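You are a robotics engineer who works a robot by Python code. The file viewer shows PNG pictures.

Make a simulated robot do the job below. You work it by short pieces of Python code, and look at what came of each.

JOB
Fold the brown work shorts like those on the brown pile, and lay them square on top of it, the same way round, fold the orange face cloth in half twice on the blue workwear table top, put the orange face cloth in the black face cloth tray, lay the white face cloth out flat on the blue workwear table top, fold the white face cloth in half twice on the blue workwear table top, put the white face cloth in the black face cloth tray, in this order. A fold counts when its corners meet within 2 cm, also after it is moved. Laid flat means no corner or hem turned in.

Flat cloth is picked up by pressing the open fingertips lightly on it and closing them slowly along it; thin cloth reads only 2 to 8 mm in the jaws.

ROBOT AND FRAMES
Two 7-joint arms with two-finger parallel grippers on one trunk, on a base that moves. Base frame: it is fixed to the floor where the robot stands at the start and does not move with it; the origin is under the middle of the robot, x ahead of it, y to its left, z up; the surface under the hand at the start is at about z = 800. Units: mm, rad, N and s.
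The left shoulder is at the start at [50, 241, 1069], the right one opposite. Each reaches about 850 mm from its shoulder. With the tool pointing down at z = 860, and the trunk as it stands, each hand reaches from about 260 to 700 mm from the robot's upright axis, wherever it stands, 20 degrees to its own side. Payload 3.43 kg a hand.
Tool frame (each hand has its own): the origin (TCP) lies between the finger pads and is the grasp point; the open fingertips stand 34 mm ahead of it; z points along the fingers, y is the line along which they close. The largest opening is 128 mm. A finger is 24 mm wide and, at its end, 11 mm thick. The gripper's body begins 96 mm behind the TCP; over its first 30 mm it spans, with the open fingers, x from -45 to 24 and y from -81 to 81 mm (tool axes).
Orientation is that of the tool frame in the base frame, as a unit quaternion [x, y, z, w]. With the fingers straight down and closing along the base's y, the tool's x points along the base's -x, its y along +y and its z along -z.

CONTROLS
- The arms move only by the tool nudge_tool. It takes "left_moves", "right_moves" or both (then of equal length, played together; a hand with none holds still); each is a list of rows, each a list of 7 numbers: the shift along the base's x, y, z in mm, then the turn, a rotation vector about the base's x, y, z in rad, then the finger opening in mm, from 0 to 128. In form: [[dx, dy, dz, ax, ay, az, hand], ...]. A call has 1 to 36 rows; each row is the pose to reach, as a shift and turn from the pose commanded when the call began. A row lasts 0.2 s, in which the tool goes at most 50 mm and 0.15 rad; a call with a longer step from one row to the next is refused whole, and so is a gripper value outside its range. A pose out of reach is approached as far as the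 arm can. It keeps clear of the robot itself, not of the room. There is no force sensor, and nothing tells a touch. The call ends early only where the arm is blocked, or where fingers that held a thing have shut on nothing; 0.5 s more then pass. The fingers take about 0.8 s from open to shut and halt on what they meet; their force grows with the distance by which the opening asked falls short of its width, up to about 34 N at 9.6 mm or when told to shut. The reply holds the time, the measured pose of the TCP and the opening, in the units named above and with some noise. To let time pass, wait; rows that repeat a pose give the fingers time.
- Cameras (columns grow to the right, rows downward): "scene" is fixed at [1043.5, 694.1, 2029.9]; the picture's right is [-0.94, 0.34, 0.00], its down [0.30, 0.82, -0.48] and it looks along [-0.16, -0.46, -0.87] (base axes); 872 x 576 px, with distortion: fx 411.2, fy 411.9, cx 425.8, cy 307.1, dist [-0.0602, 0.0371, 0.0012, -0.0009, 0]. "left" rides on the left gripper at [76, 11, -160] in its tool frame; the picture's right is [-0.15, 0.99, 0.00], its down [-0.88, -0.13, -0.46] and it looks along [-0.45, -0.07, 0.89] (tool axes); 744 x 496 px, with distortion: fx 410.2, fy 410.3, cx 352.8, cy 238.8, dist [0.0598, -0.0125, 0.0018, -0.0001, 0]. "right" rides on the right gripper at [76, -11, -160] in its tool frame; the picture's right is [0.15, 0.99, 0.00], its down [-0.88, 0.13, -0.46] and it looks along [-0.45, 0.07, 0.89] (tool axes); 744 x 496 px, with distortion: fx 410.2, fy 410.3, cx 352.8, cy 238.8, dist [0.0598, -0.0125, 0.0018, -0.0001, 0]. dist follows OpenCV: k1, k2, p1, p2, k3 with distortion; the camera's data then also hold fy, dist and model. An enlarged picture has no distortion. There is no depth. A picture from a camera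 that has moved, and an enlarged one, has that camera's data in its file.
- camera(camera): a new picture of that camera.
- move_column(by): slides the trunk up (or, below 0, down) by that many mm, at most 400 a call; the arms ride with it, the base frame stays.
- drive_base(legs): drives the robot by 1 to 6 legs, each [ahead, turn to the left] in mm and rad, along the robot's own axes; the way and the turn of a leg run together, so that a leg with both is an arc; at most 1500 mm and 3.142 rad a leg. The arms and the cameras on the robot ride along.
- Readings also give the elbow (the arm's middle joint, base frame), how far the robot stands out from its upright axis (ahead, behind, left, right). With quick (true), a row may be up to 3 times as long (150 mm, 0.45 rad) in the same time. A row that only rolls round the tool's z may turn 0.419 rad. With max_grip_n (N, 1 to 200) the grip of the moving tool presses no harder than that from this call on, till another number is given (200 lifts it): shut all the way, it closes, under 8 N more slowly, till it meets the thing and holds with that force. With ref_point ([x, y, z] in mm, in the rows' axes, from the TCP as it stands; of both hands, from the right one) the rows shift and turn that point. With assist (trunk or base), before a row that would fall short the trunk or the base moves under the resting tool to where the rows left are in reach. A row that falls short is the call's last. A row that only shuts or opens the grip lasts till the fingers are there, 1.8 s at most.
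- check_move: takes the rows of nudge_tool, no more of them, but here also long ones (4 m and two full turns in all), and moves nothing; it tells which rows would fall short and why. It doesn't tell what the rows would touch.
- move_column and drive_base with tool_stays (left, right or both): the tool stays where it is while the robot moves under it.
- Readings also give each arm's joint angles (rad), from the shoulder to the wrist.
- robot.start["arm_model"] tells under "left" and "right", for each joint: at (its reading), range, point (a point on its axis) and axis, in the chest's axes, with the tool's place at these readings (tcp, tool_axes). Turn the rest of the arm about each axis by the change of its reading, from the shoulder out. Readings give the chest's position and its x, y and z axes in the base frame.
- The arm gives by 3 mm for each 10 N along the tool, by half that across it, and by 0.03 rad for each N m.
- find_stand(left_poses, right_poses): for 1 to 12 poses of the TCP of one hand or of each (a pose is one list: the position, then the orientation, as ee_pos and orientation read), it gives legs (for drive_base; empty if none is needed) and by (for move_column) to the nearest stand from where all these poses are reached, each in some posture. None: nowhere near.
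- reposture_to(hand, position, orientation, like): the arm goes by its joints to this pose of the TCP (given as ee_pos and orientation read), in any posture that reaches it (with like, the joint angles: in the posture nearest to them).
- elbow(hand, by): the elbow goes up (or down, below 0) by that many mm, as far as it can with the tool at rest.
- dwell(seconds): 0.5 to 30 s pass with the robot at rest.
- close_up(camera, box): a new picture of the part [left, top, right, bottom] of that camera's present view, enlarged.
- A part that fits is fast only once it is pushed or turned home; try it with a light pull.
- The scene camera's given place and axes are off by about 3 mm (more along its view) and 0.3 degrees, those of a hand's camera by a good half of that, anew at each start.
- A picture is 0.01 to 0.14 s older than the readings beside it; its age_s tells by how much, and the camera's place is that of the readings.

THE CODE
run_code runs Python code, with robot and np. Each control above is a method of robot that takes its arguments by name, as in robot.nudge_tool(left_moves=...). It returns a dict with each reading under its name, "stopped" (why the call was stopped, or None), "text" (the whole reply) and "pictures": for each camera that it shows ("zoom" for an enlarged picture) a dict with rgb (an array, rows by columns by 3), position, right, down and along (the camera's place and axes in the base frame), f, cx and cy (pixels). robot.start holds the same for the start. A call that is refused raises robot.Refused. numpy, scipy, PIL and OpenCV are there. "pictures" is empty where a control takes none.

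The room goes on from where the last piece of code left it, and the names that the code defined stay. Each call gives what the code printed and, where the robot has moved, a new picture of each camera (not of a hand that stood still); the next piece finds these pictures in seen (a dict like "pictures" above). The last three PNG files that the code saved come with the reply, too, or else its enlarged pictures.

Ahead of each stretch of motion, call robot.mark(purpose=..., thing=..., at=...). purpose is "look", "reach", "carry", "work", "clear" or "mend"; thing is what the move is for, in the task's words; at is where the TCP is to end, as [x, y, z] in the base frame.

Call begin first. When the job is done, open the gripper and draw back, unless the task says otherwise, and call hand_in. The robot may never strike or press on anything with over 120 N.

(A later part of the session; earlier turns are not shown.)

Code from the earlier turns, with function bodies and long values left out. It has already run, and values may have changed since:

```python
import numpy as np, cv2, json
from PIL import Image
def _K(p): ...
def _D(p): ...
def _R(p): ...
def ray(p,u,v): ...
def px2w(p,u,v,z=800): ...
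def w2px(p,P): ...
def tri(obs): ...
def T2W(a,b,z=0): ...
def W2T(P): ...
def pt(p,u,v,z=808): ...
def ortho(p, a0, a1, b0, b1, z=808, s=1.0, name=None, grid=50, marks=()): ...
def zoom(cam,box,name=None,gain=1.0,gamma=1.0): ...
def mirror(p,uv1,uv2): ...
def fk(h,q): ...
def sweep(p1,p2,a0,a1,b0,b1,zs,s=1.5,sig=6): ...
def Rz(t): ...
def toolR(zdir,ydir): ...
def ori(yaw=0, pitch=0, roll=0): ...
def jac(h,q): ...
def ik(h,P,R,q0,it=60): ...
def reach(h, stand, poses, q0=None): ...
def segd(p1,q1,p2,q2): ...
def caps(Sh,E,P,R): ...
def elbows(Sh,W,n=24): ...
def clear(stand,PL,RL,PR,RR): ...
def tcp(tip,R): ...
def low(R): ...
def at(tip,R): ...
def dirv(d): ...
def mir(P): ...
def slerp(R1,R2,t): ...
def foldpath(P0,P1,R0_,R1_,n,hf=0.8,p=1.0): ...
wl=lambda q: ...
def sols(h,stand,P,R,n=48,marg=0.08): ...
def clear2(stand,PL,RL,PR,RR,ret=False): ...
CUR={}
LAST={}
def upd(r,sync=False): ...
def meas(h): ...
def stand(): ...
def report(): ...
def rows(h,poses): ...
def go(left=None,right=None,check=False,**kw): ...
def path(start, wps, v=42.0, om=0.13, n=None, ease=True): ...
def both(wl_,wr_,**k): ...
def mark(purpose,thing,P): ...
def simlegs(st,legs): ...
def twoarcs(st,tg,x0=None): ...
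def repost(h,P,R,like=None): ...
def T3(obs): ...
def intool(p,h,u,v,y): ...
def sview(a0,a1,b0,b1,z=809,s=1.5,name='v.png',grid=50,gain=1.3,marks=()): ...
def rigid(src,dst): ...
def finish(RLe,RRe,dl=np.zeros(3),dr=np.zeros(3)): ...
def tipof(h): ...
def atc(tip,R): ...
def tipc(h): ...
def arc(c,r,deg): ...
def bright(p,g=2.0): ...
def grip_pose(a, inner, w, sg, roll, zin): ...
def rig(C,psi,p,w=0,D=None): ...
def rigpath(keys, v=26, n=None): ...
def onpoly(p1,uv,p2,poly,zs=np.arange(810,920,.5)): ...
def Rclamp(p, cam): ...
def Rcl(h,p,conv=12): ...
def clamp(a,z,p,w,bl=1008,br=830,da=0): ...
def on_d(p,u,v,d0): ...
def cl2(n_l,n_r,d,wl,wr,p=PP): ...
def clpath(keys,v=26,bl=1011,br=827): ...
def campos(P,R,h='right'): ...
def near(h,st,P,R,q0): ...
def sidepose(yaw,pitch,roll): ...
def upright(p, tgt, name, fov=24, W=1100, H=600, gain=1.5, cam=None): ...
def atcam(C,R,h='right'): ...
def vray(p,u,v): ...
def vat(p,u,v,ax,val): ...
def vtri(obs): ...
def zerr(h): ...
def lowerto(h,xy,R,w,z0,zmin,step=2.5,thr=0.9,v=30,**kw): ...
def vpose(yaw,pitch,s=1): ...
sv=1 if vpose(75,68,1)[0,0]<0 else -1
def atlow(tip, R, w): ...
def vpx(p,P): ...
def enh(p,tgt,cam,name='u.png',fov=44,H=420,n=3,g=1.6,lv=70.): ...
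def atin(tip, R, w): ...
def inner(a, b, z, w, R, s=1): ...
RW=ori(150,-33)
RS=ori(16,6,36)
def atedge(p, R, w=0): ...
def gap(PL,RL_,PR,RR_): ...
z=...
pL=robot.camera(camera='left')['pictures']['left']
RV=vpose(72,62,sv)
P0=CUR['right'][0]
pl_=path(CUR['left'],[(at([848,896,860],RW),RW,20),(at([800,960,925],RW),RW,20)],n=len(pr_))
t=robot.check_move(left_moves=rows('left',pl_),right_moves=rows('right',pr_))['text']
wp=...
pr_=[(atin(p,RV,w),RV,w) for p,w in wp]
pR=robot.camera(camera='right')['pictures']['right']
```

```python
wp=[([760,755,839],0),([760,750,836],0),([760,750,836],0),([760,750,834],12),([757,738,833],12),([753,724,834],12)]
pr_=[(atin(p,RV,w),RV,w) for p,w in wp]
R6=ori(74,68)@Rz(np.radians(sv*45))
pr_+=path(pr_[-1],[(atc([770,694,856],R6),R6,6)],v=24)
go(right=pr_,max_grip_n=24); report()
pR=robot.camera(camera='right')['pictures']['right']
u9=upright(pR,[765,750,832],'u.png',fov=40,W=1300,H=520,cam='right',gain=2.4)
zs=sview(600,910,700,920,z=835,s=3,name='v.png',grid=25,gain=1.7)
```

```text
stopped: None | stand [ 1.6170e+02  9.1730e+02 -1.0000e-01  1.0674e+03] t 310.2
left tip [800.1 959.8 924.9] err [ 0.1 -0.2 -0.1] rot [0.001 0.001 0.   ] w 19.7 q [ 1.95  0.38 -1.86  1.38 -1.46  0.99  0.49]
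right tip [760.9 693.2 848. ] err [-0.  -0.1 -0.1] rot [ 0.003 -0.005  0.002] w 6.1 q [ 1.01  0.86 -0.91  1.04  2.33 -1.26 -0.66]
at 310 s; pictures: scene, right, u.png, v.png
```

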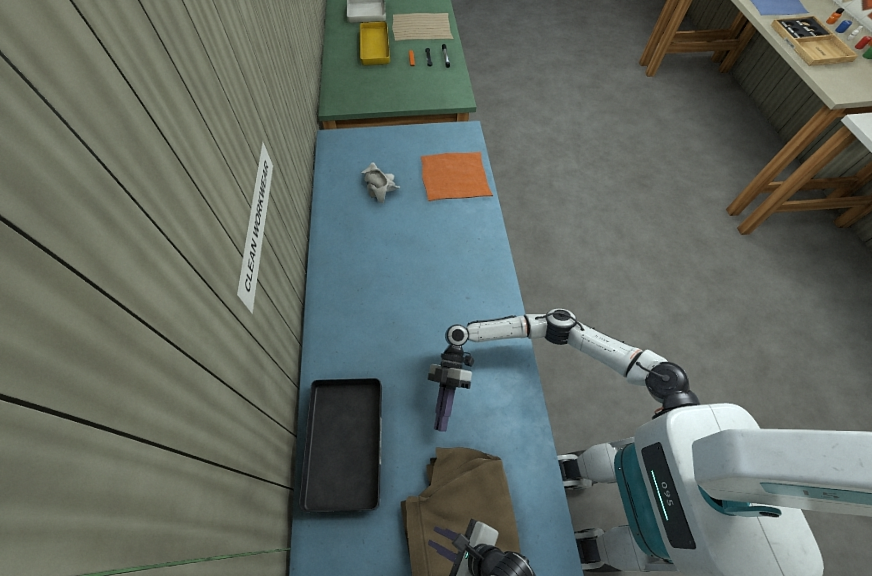

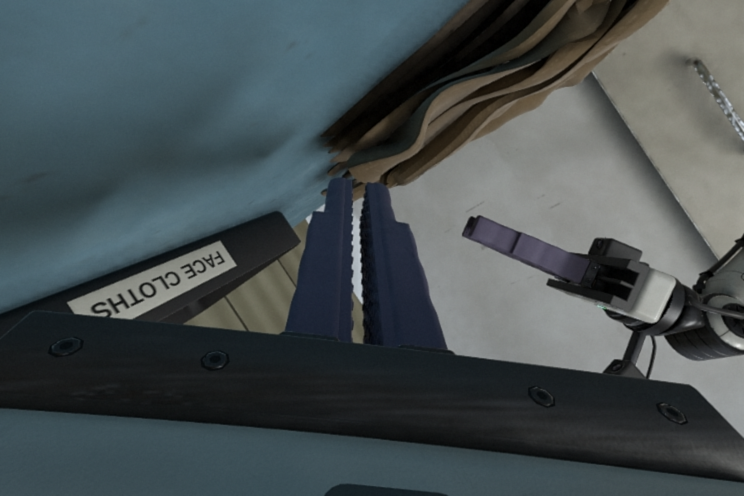

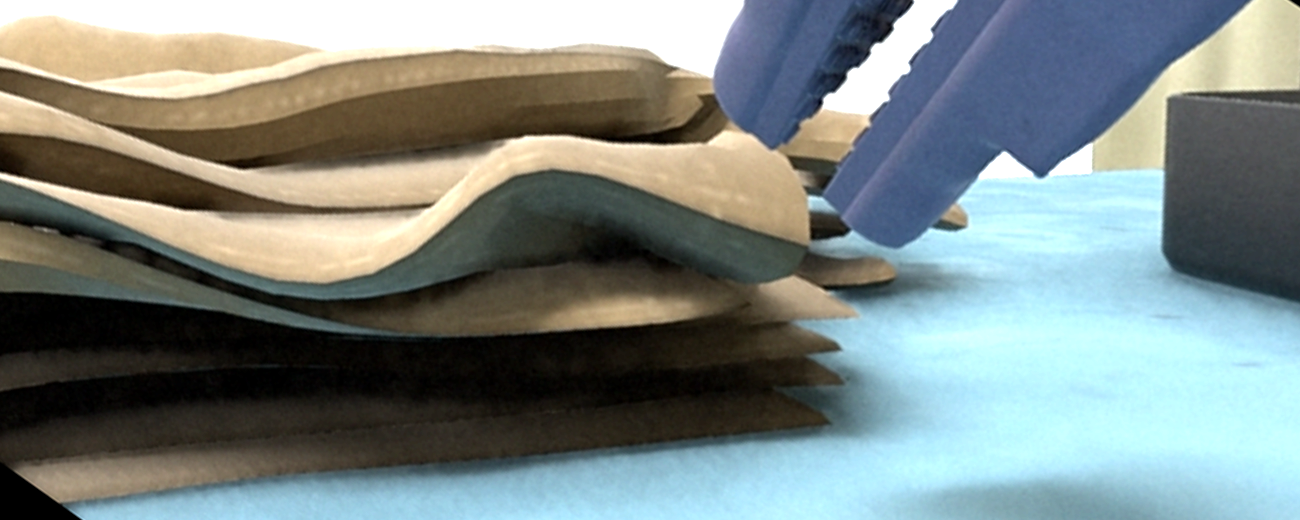

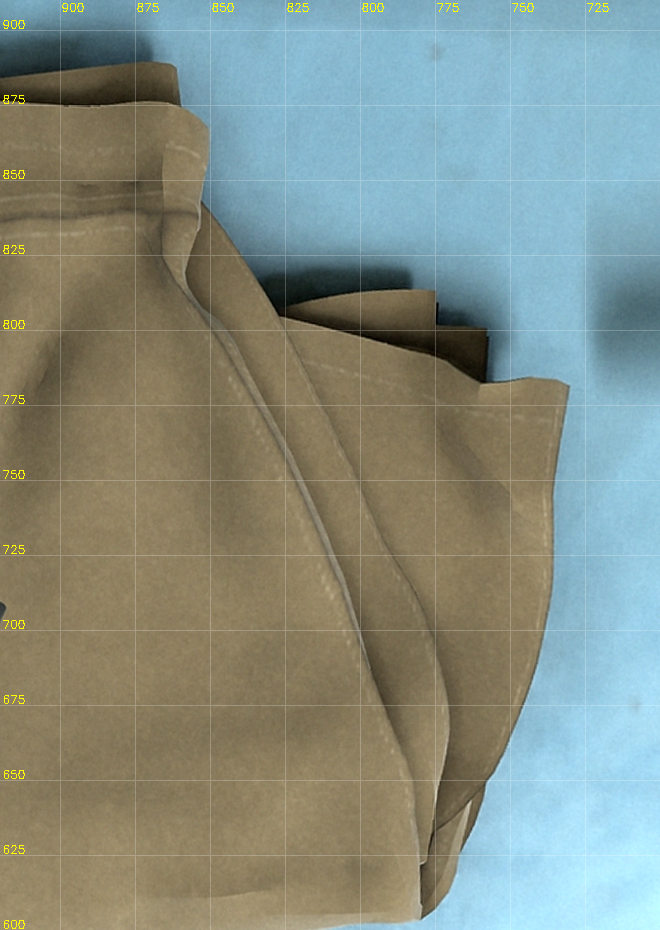

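```python
print('upper',vat(u9,808,245,1,733),'bottom',vat(u9,750,303,1,746))
RD=ori(76,56)@Rz(np.radians(sv*8))
pr_=path(CUR['right'],[(at([772,728,858],RD),RD,0),(at([772,736,848],RD),RD,0)],v=22)
a2=[(at(p,RD),RD,0) for p in ([772,738,838],[772,741,828],[772,745,819],[772,747,815],[772,747,815],[772,746,830],[772,738,850])]
a3=path(a2[-1],[(atc([800,690,858],R6),R6,8)],v=26)
t=robot.check_move(right_moves=rows('right',pr_+a2+a3))['text']; print(len(pr_+a2+a3),t)
if 'every row' in t:
    mark('mend','brown work shorts',a2[3][0]); go(right=pr_+a2+a3); report()
    pR=robot.camera(camera='right')['pictures']['right']
    u9=upright(pR,[790,770,832],'u.png',fov=36,W=1300,H=520,cam='right',gain=2.4)
    zs=sview(600,910,700,920,z=830,s=3,name='v.png',grid=25,gain=1.7)
```

```text
upper [782.  733.  835.5] bottom [779.2 746.  825.4]
21 every row is in reach
stopped: None | stand [ 1.6170e+02  9.1730e+02 -1.0000e-01  1.0681e+03] t 314.9
left tip [800.1 959.8 924.8] err [ 0.1 -0.2 -0.2] rot [0.001 0.001 0.   ] w 19.7 q [ 1.94  0.38 -1.86  1.38 -1.46  0.99  0.49]
right tip [791.2 689.  850.4] err [ 0.2 -0.3  0.3] rot [ 0.003 -0.001  0.   ] w 6.7 q [ 1.11  0.73 -0.92  0.8   2.28 -1.35 -0.71]
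at 315 s; pictures: scene, right, u.png, v.png
```

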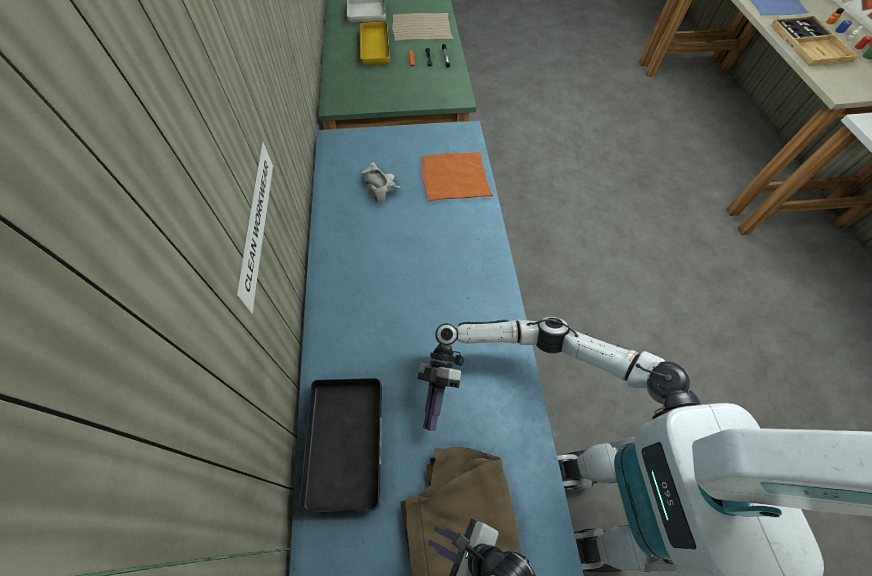

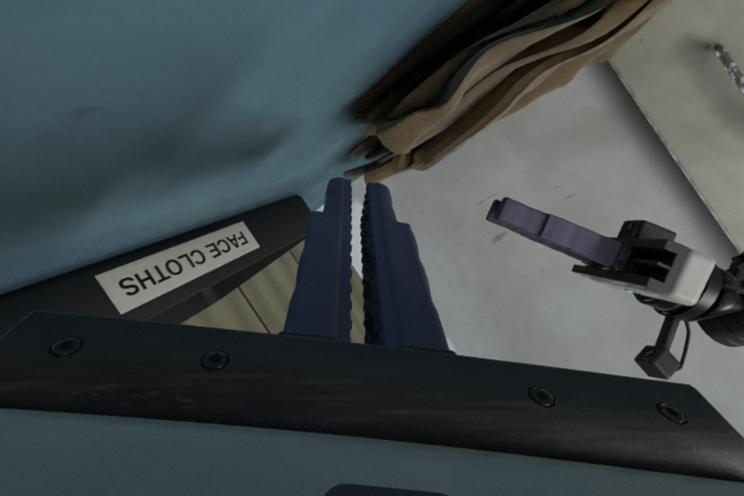

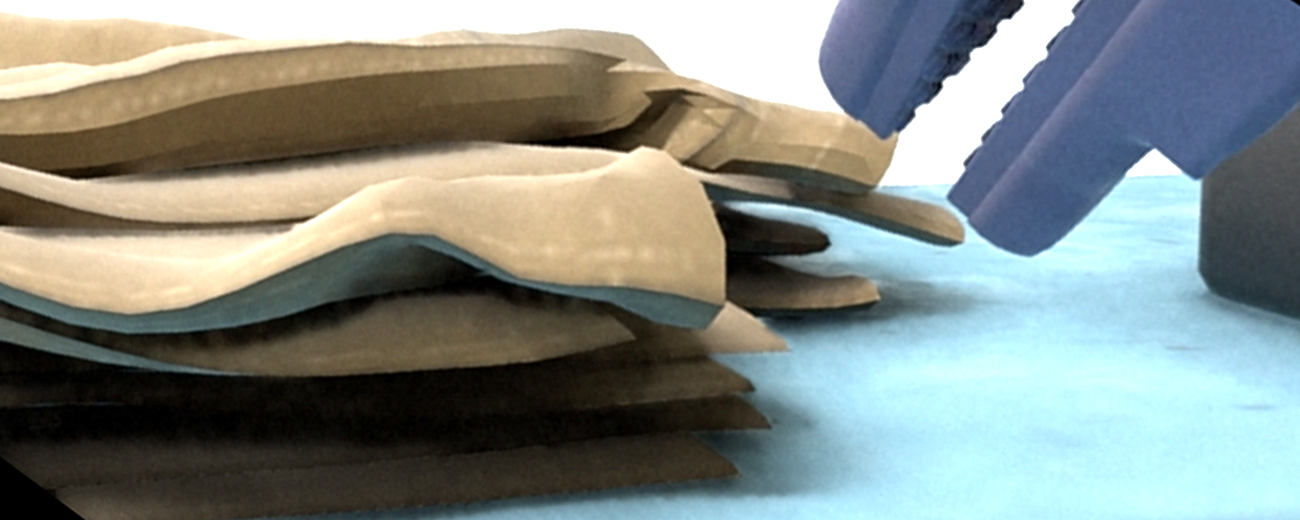

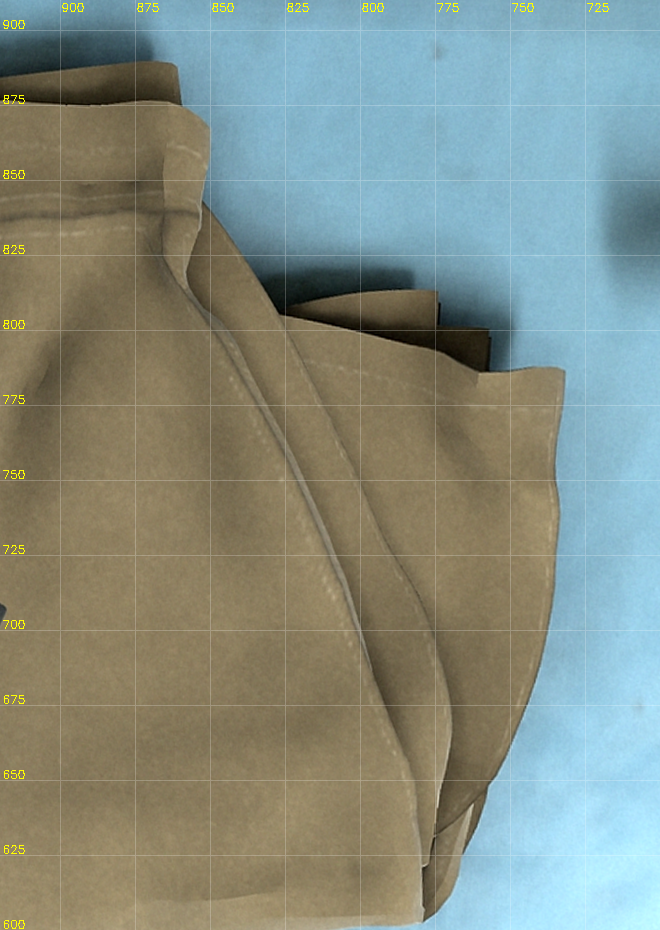

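```python
print('upper',vat(u9,724,303,1,735),'bottom',vat(u9,635,340,1,745),vat(u9,635,340,1,749))
print('top waist',vat(u9,897,140,1,853),vat(u9,880,185,1,855),vat(u9,870,120,1,866),'inner',vat(u9,962,235,1,863))
print('pile waists',vat(u9,830,243,1,866),vat(u9,878,292,1,858))
uW=upright(pR,[858,860,835],'u.png',fov=15,W=1200,H=640,cam='right',gain=2.2)
pL=robot.camera(camera='left')['pictures']['left']
zl=zoom('left',[340,50,490,150],'zl.png',gain=2.2)
```

```text
upper [787.6 735.  831.6] bottom [779.4 745.  825.7] [780.8 749.  824.9]
top waist [868.3 853.  839.8] [865.8 855.  831.1] [868.6 866.  842.7] inner [887.9 863.  819.4]
pile waists [860.4 866.  818.7] [867.2 858.  809.7]
at 315 s; pictures: u.png, zl.png
```

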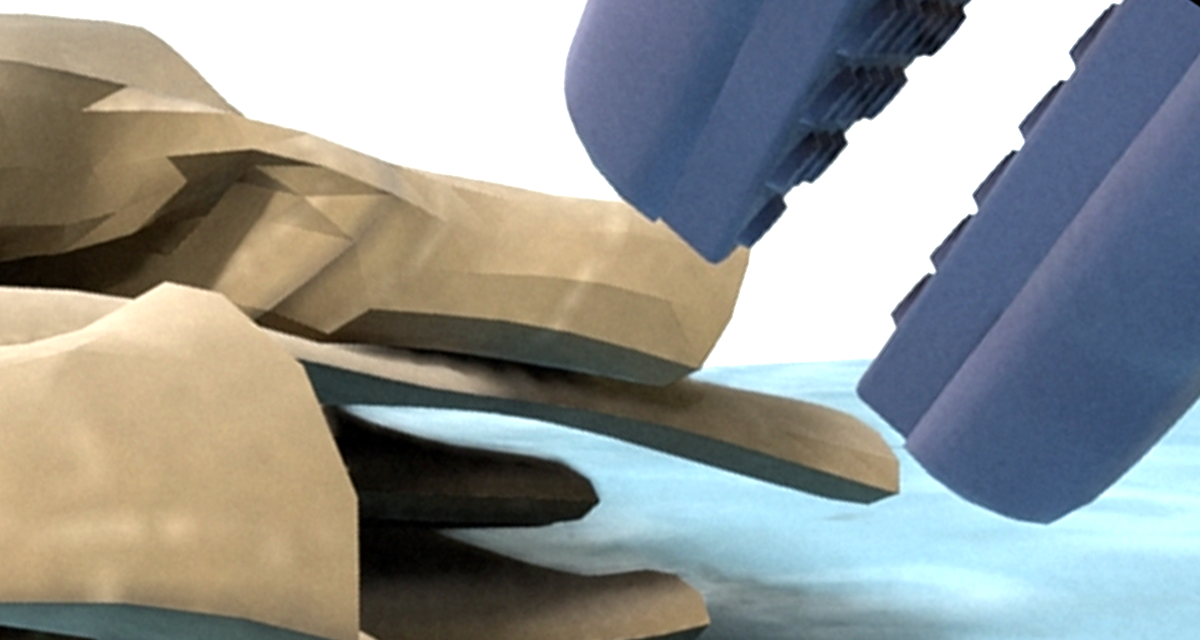

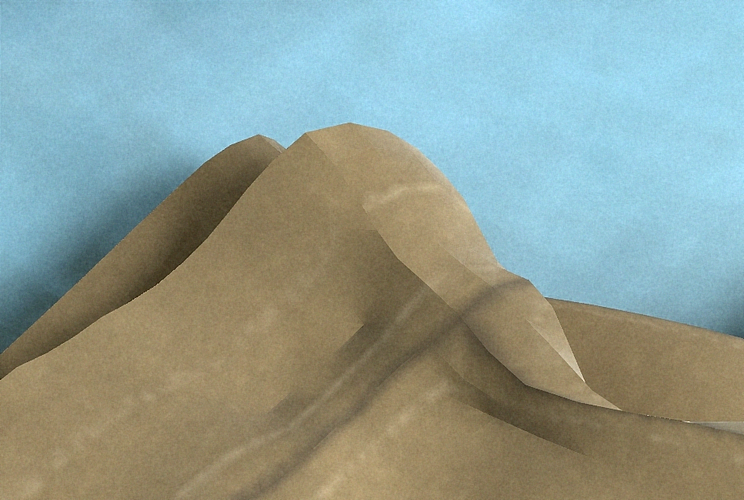

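```python
RV2=vpose(56,48,sv)
a1=path(CUR['right'],[(atin([835,775,868],slerp(R6,RV2,.8),40),slerp(R6,RV2,.8),40),(atin([868,832,832],RV2,52),RV2,52),(atin([878,850,810],RV2,52),RV2,52)],v=30)
pl_=path(CUR['left'],[(at([740,1060,950],RW),RW,20)],n=len(a1))
print([round(gap(l[0],RW,r[0],r[1])) for l,r in zip(pl_,a1)])
for P,R,w in a1[::2]+[a1[-1]]:
    pts=np.array([P+R@[x,y,zz] for x in (-45,24) for y in (-81,81) for zz in (-96,-126)]); print((P+34*R[:,2]).round(),pts[pts[:,2].argmin()].round())
t=robot.check_move(left_moves=rows('left',pl_),right_moves=rows('right',a1))['text']; print(len(a1),t)
if 'every row' in t:
    mark('mend','brown work shorts',a1[-1][0]); go(left=pl_,right=a1); report()
    pR=robot.camera(camera='right')['pictures']['right']
    uW=upright(pR,[875,862,828],'u.png',fov=28,W=1200,H=700,cam='right',gain=2.2)
```

```text
[277, 274, 270, 266, 258, 248, 241, 238, 240, 240, 236, 234]
[801. 697. 866.] [789. 544. 846.]
[808. 719. 878.] [772. 569. 863.]
[821. 748. 883.] [758. 606. 877.]
[836. 781. 882.] [751. 652. 890.]
[860. 821. 869.] [762. 703. 889.]
[883. 855. 842.] [836. 705. 869.]
[889. 867. 827.] [842. 716. 854.]
12 every row is in reach
stopped: None | stand [ 1.6170e+02  9.1730e+02 -1.0000e-01  1.0675e+03] t 318.2
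left tip [ 740.  1059.9  950.2] err [-0.  -0.1  0.2] rot [0.001 0.001 0.   ] w 19.7 q [ 2.08  0.74 -1.88  1.72 -1.45  1.04  0.46]
right tip [889.4 866.3 829. ] err [ 0.2 -0.3  2.1] rot [ 0.002 -0.002 -0.004] w 52.5 q [ 1.38  0.38 -1.37  0.88  1.84 -0.85  0.89]
at 318 s; pictures: scene, right, left, u.png
```

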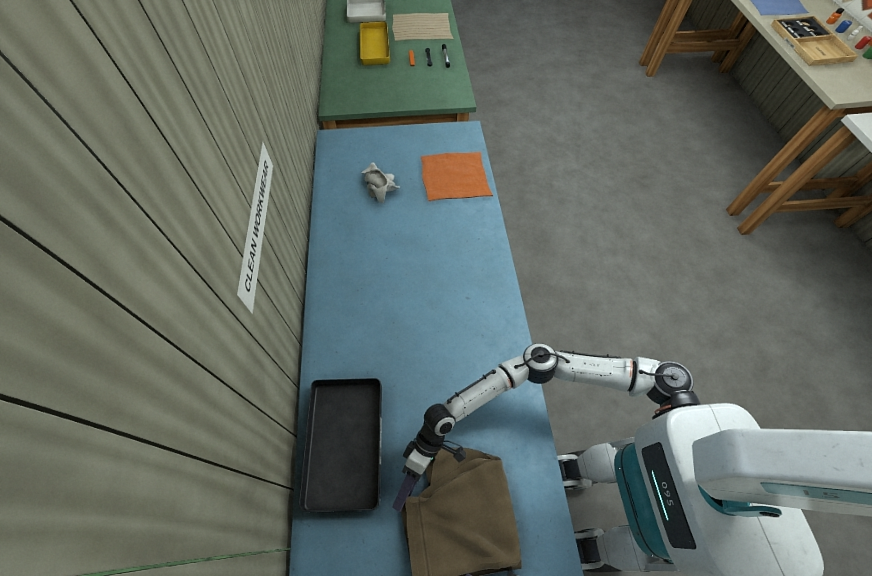

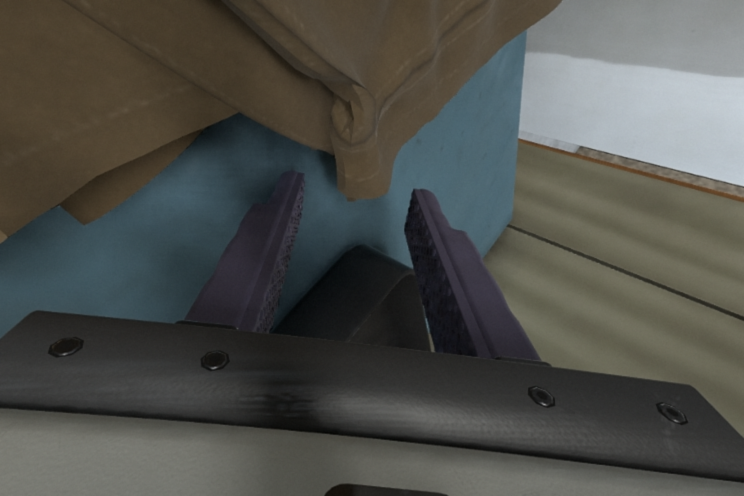

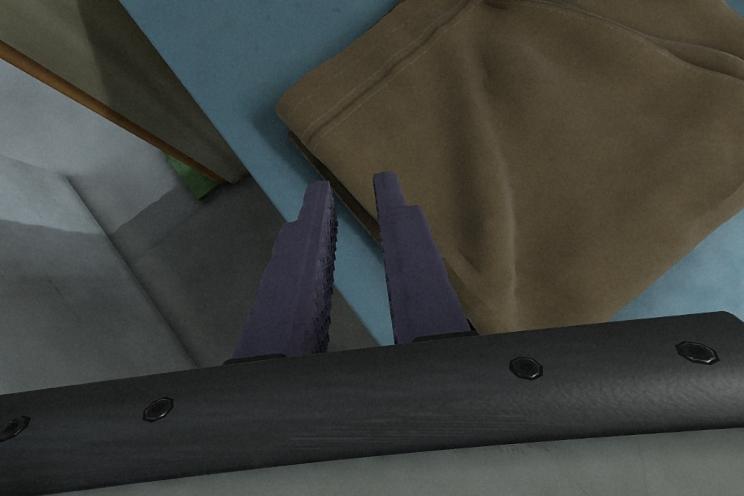

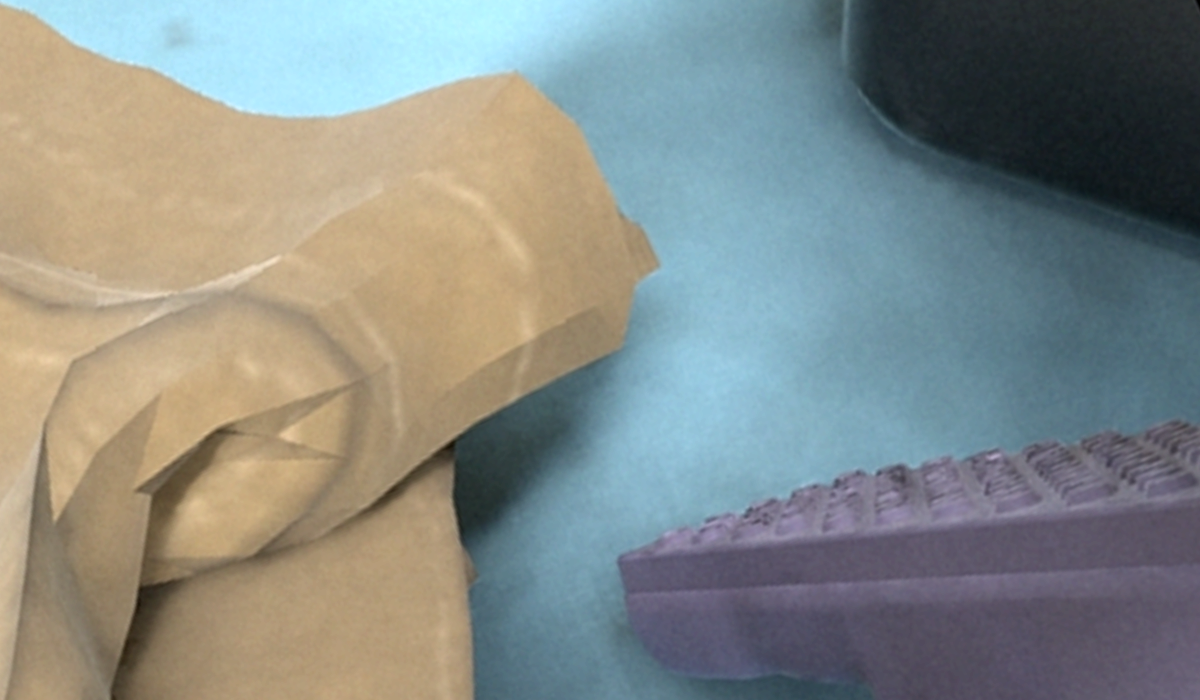

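```python
wp=[([884,856,812.5],52),([890,865,813],52),([891,869,819],50),([890,873,828],44),([887,878,833],36),([885,881,834],26)]
pr_=[(atin(p,RV2,w),RV2,w) for p,w in wp]
go(right=pr_); report()
pR=robot.camera(camera='right')['pictures']['right']
uW=upright(pR,[875,868,840],'u.png',fov=28,W=1200,H=700,cam='right',gain=2.0)
zs=sview(780,930,800,950,z=840,s=5,name='v.png',grid=25,gain=1.7)
```

```text
stopped: None | stand [ 1.6170e+02  9.1730e+02 -1.0000e-01  1.0675e+03] t 319.8
left tip [ 740.2 1059.8  950.1] err [ 0.2 -0.2  0.1] rot [0.001 0.001 0.   ] w 19.7 q [ 2.08  0.74 -1.88  1.72 -1.45  1.04  0.46]
right tip [890.7 889.8 841.2] err [-0.6 -0.5 -0.1] rot [-0.003 -0.003  0.001] w 26.0 q [ 1.41  0.33 -1.37  0.87  1.81 -0.85  0.94]
at 320 s; pictures: scene, right, u.png, v.png
```

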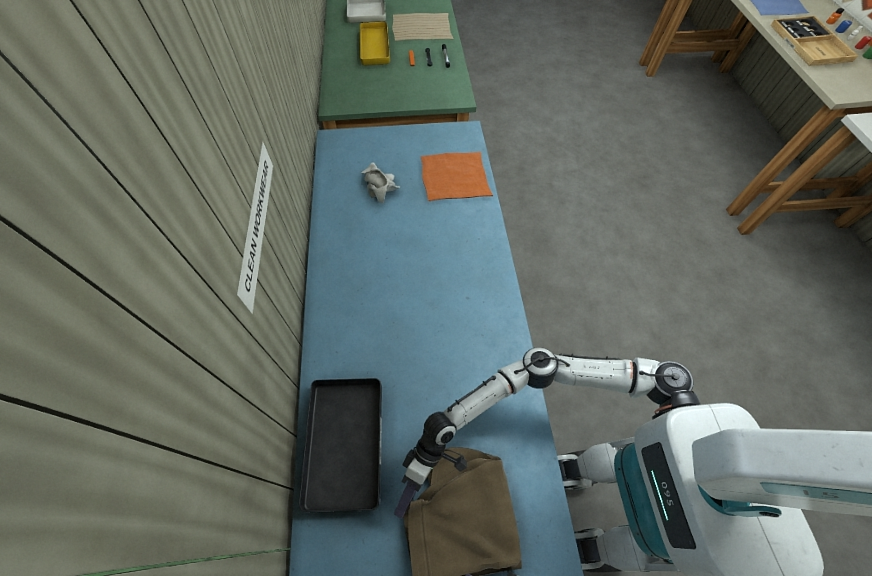

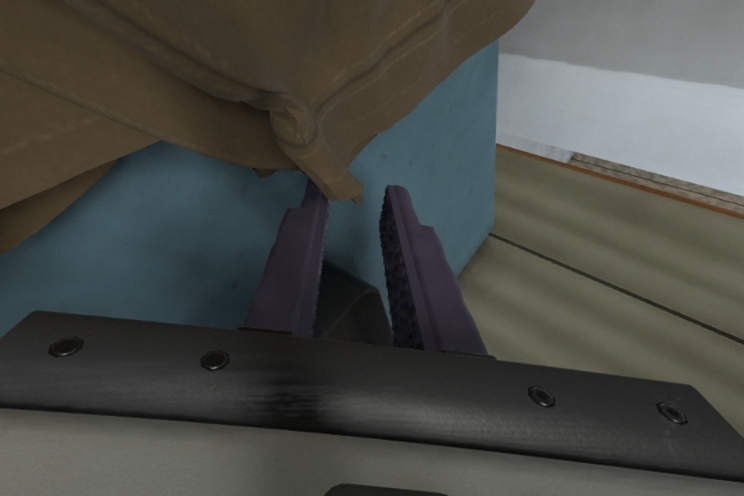

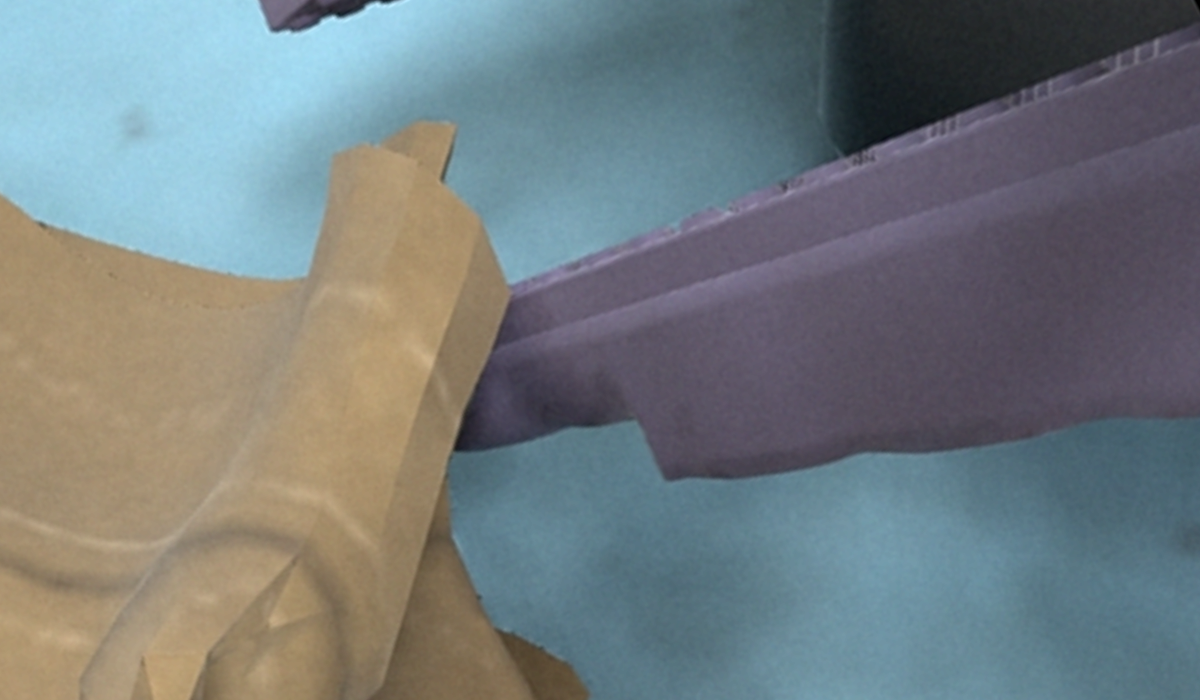

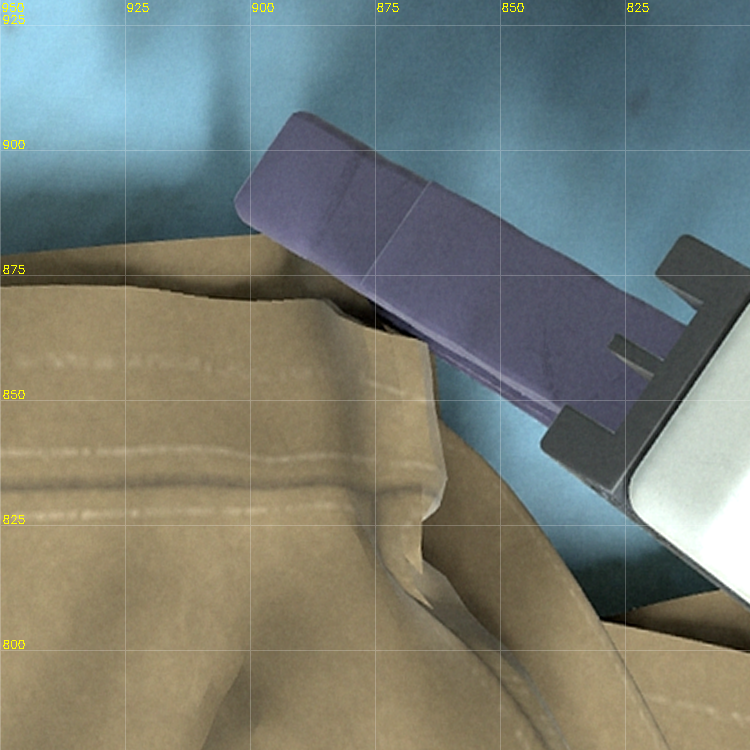

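```python
wp=[([884,872,840],30),([881,860,846],34),([874,846,852],34)]
pr_=[(atin(p,RV2,w),RV2,w) for p,w in wp]
R7=ori(66,66)@Rz(np.radians(sv*45))
pr_+=path(pr_[-1],[(atc([845,790,888],slerp(RV2,R7,.3)),slerp(RV2,R7,.3),24),(atc([812,700,866],R7),R7,12)],v=32)
for P,R,w in pr_[3::2]+[pr_[-1]]:
    pts=np.array([P+R@[x,y,zz] for x in (-45,24) for y in (-81,81) for zz in (-96,-126)]); print((P+34*R[:,2]).round(),pts[pts[:,2].argmin()].round(),campos(P,R).round())
t=robot.check_move(right_moves=rows('right',pr_))['text']; print(len(pr_),t)
if 'every row' in t:
    mark('clear','brown work shorts',pr_[-1][0]); go(right=pr_); report()
    pR=robot.camera(camera='right')['pictures']['right']
    uW=upright(pR,[830,820,835],'u.png',fov=26,W=1300,H=560,cam='right',gain=2.2)
    zs=sview(560,910,700,1060,z=835,s=2.6,name='v.png',grid=25,gain=1.6)
```

```text
[871. 838. 872.] [770. 722. 893.] [720. 749. 985.]
[847. 794. 888.] [759. 667. 897.] [693. 688. 980.]
[830. 754. 889.] [762. 615. 885.] [680. 625. 954.]
[817. 721. 881.] [773. 573. 870.] [678. 571. 922.]
[812. 700. 866.] [788. 548. 851.] [688. 534. 889.]
[812. 700. 866.] [788. 548. 851.] [688. 534. 889.]
12 every row is in reach
stopped: None | stand [ 1.6170e+02  9.1730e+02 -1.0000e-01  1.0674e+03] t 323.0
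left tip [ 740.2 1059.8  950. ] err [ 0.2 -0.2  0. ] rot [0.001 0.001 0.   ] w 19.7 q [ 2.08  0.74 -1.88  1.72 -1.45  1.04  0.46]
right tip [802.2 700.  858.2] err [-0.7 -0.3 -0. ] rot [ 0.003 -0.001  0.001] w 11.1 q [ 1.07  0.83 -0.94  1.06  2.24 -1.1  -0.51]
at 323 s; pictures: scene, right, u.png, v.png
```

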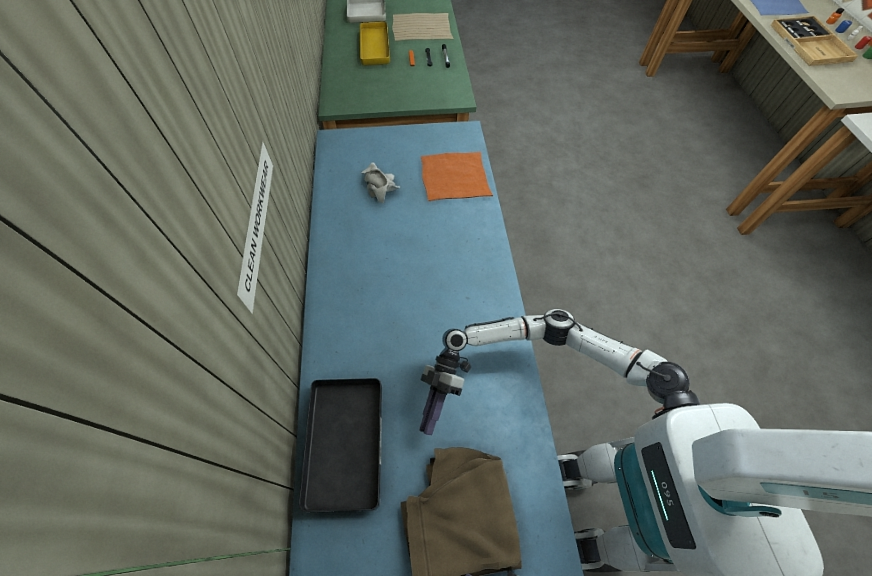

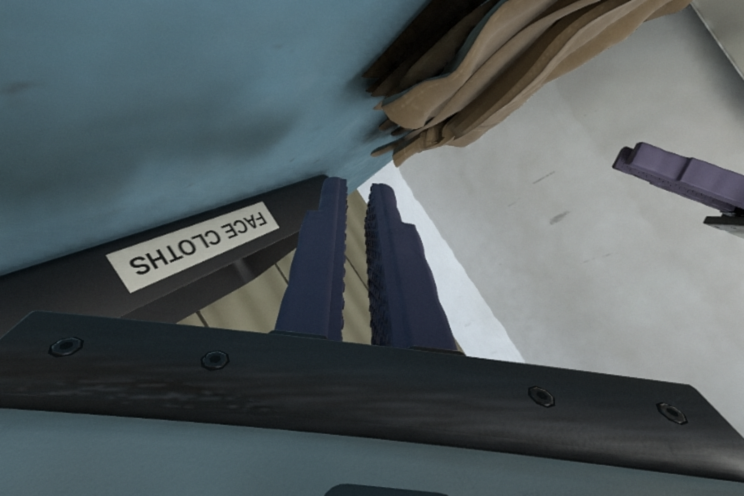

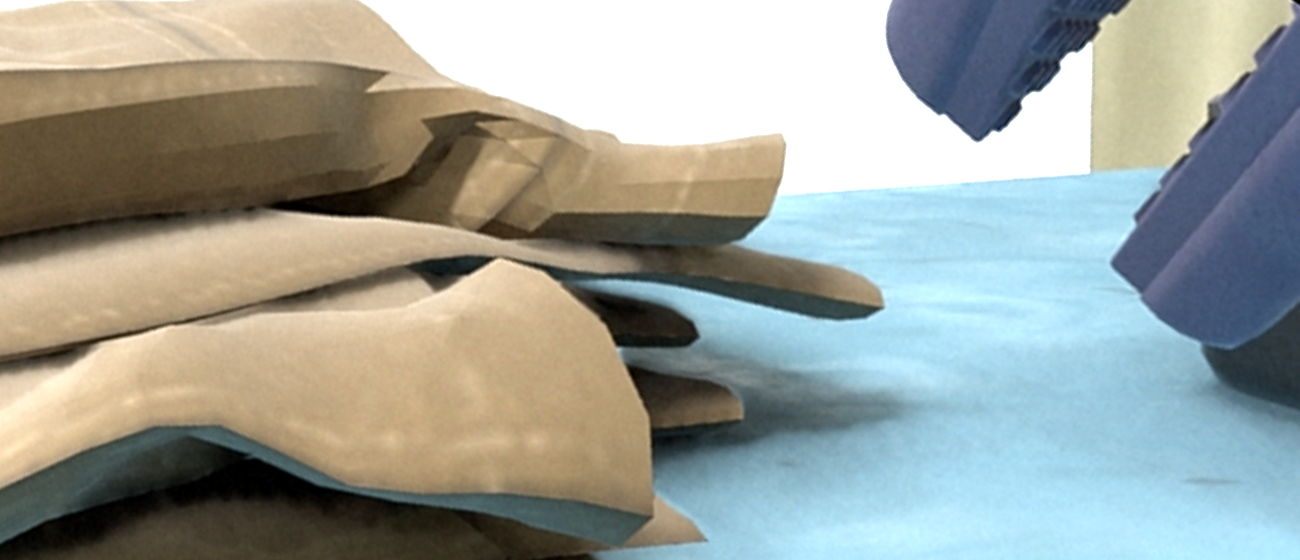

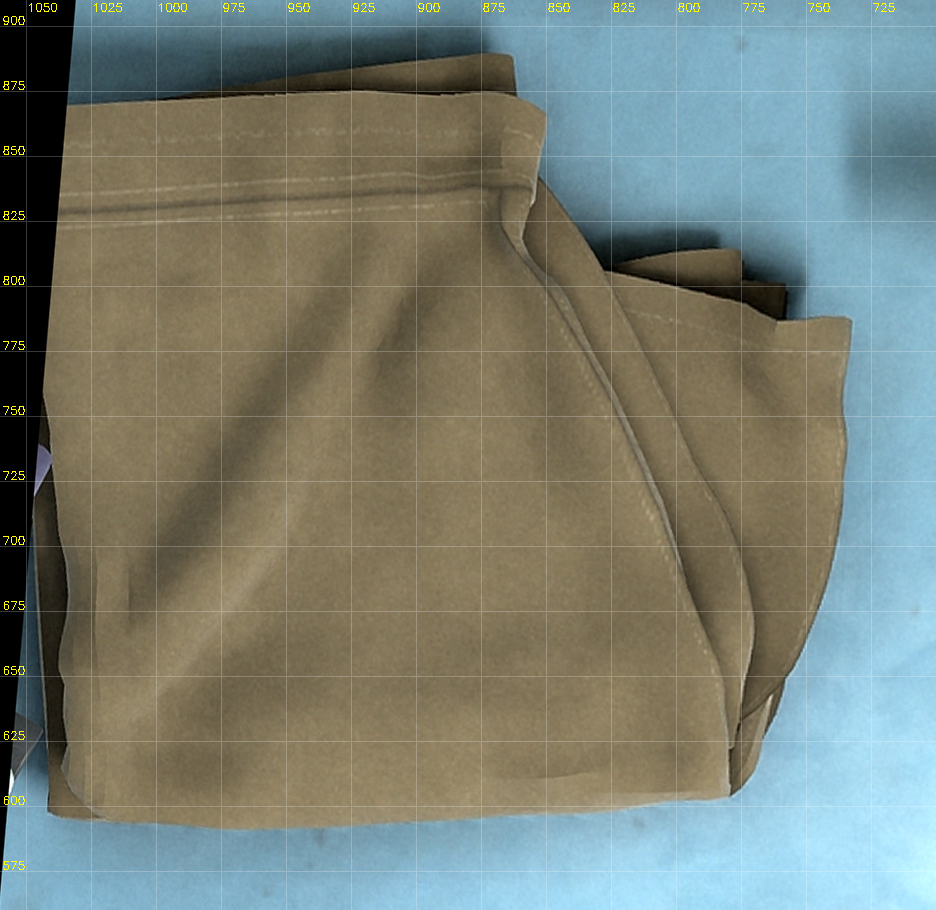

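```python
RV=vpose(84,58,sv)
pr_=path(CUR['right'],[(atin([672,728,868],RV,26),RV,26)],v=30)
pl_=path(CUR['left'],[(at([690,900,935],ori(140,-20)),ori(140,-20),20)],n=len(pr_))
print([round(gap(l[0],l[1],r[0],r[1])) for l,r in zip(pl_,pr_)])
t=robot.check_move(right_moves=rows('right',pr_))['text']; print(len(pr_),t)
if 'every row' in t:
    mark('mend','brown work shorts',pr_[-1][0]); go(right=pr_); report()
    pR=robot.camera(camera='right')['pictures']['right']
    u7=upright(pR,[675,780,850],None,fov=44,W=1300,H=760,cam='right',gain=2.0)
    im=u7['rgb'].copy()
    for a in range(640,730,20):
        for z in (830,840,850,860,870):
            x,y=vpx(u7,[a,775+max(0,a-670)*.25,z]); cv2.circle(im,(x,y),3,(0,255,0),-1)
        cv2.putText(im,str(a),(x-12,y-6),0,.45,(0,255,0),1)
    Image.fromarray(im).save('u.png')
    zs=sview(580,760,720,860,z=852,s=5,name='v.png',grid=25,gain=1.6)
```

```text
[352, 322, 288, 255, 223, 195, 173]
7 every row is in reach
stopped: None | stand [ 1.6170e+02  9.1730e+02 -1.0000e-01  1.0679e+03] t 324.8
left tip [ 740.1 1060.   949.9] err [ 0.1  0.  -0.1] rot [0.001 0.001 0.   ] w 19.7 q [ 2.07  0.75 -1.88  1.72 -1.45  1.04  0.46]
right tip [672.  737.7 877.1] err [-1.  -0.1 -0.1] rot [-0.001 -0.004 -0.004] w 26.0 q [ 1.12  1.07 -1.09  1.52  2.28 -1.19  0.34]
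at 325 s; pictures: scene, right, u.png, v.png
```

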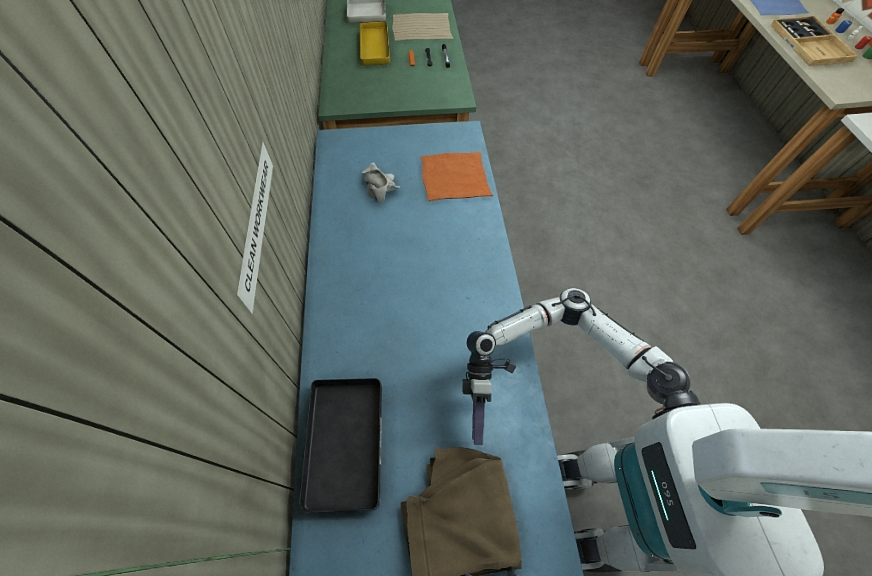

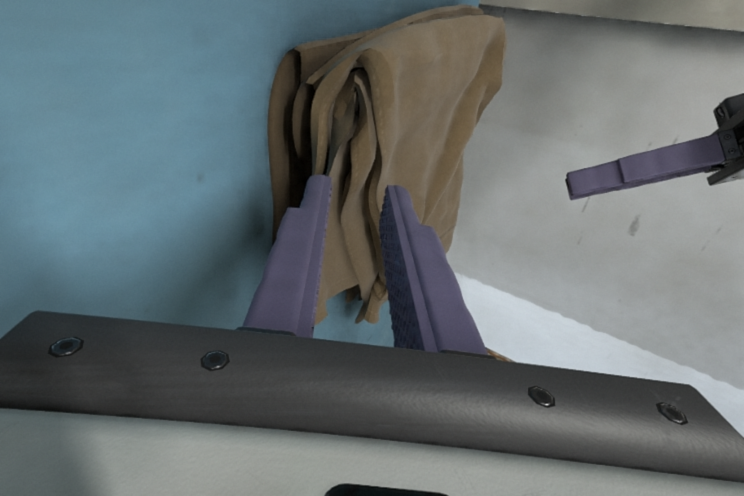

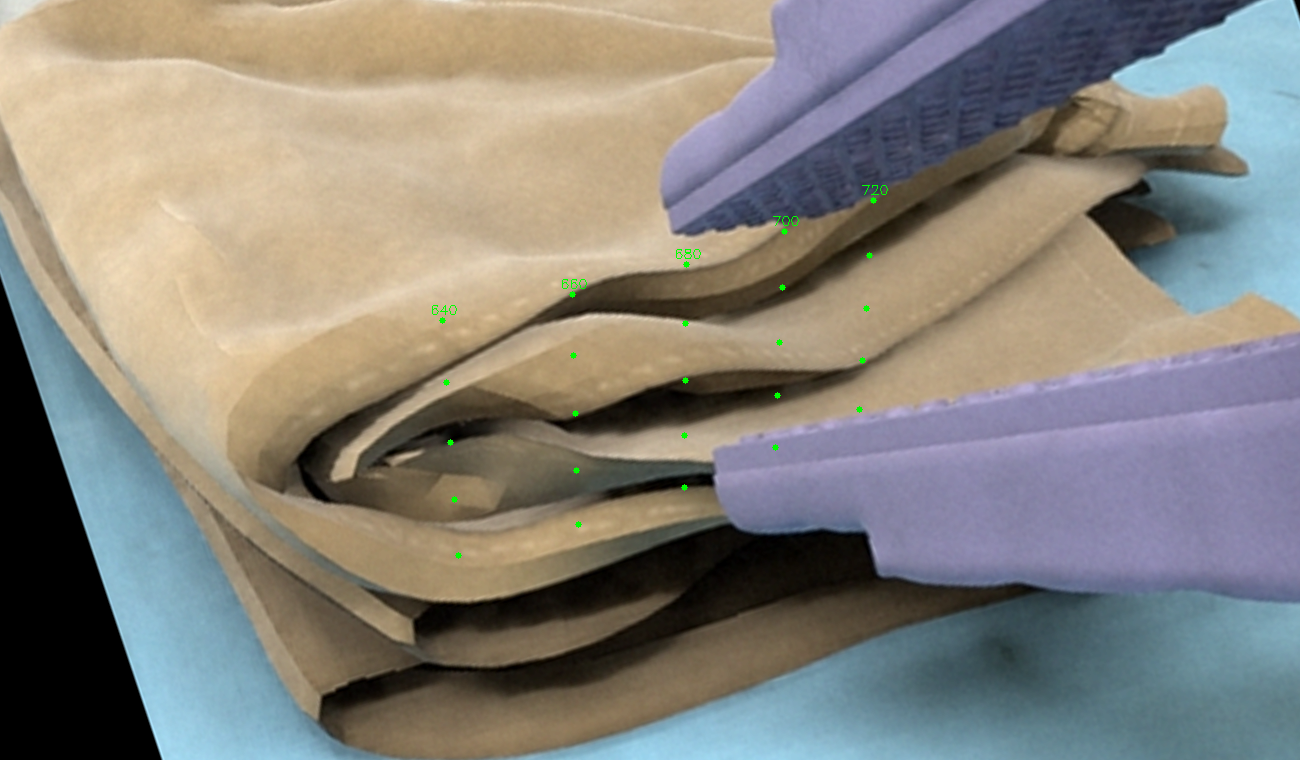

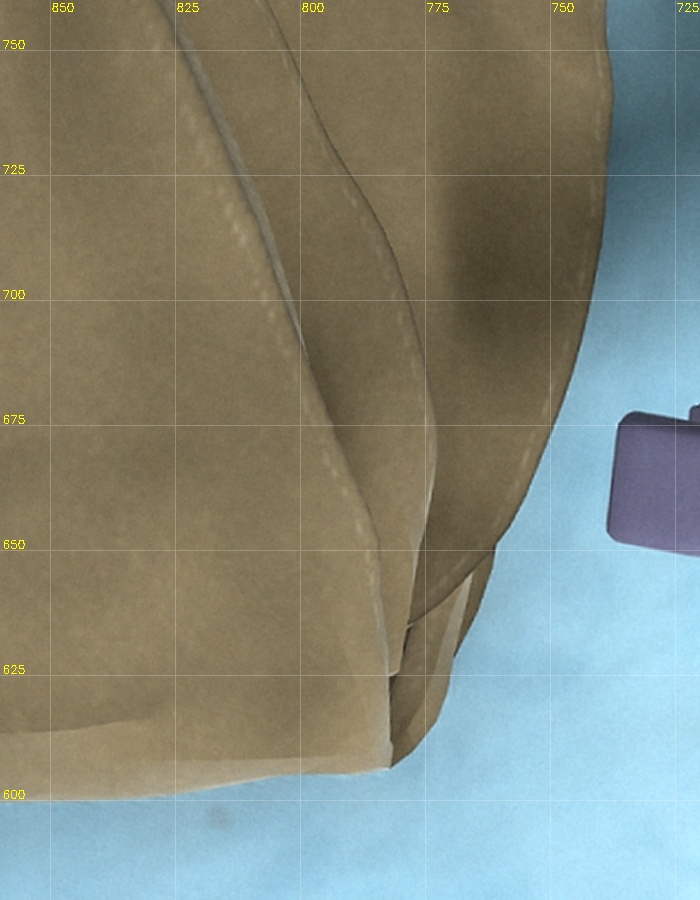

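```python
report()
sview(540,940,690,1110,z=850,s=2.2,name='s1.png',grid=50,gain=1.8)
p=robot.camera(camera='right')['pictures']['right']
from PIL import Image
Image.fromarray(enh(p['rgb']) if False else p['rgb']).save('r1.png')
p=robot.camera(camera='scene')['pictures']['scene']
Image.fromarray(p['rgb']).save('sc1.png')
```

```text
stopped: None | stand [ 1.6170e+02  9.1730e+02 -1.0000e-01  1.0679e+03] t 324.8
left tip [ 740.1 1060.   949.9] err [ 0.1  0.  -0.1] rot [0.001 0.001 0.   ] w 19.7 q [ 2.07  0.75 -1.88  1.72 -1.45  1.04  0.46]
right tip [672.  737.7 877.1] err [-1.  -0.1 -0.1] rot [-0.001 -0.004 -0.004] w 26.0 q [ 1.12  1.07 -1.09  1.52  2.28 -1.19  0.34]
at 325 s; pictures: s1.png, r1.png, sc1.png
```

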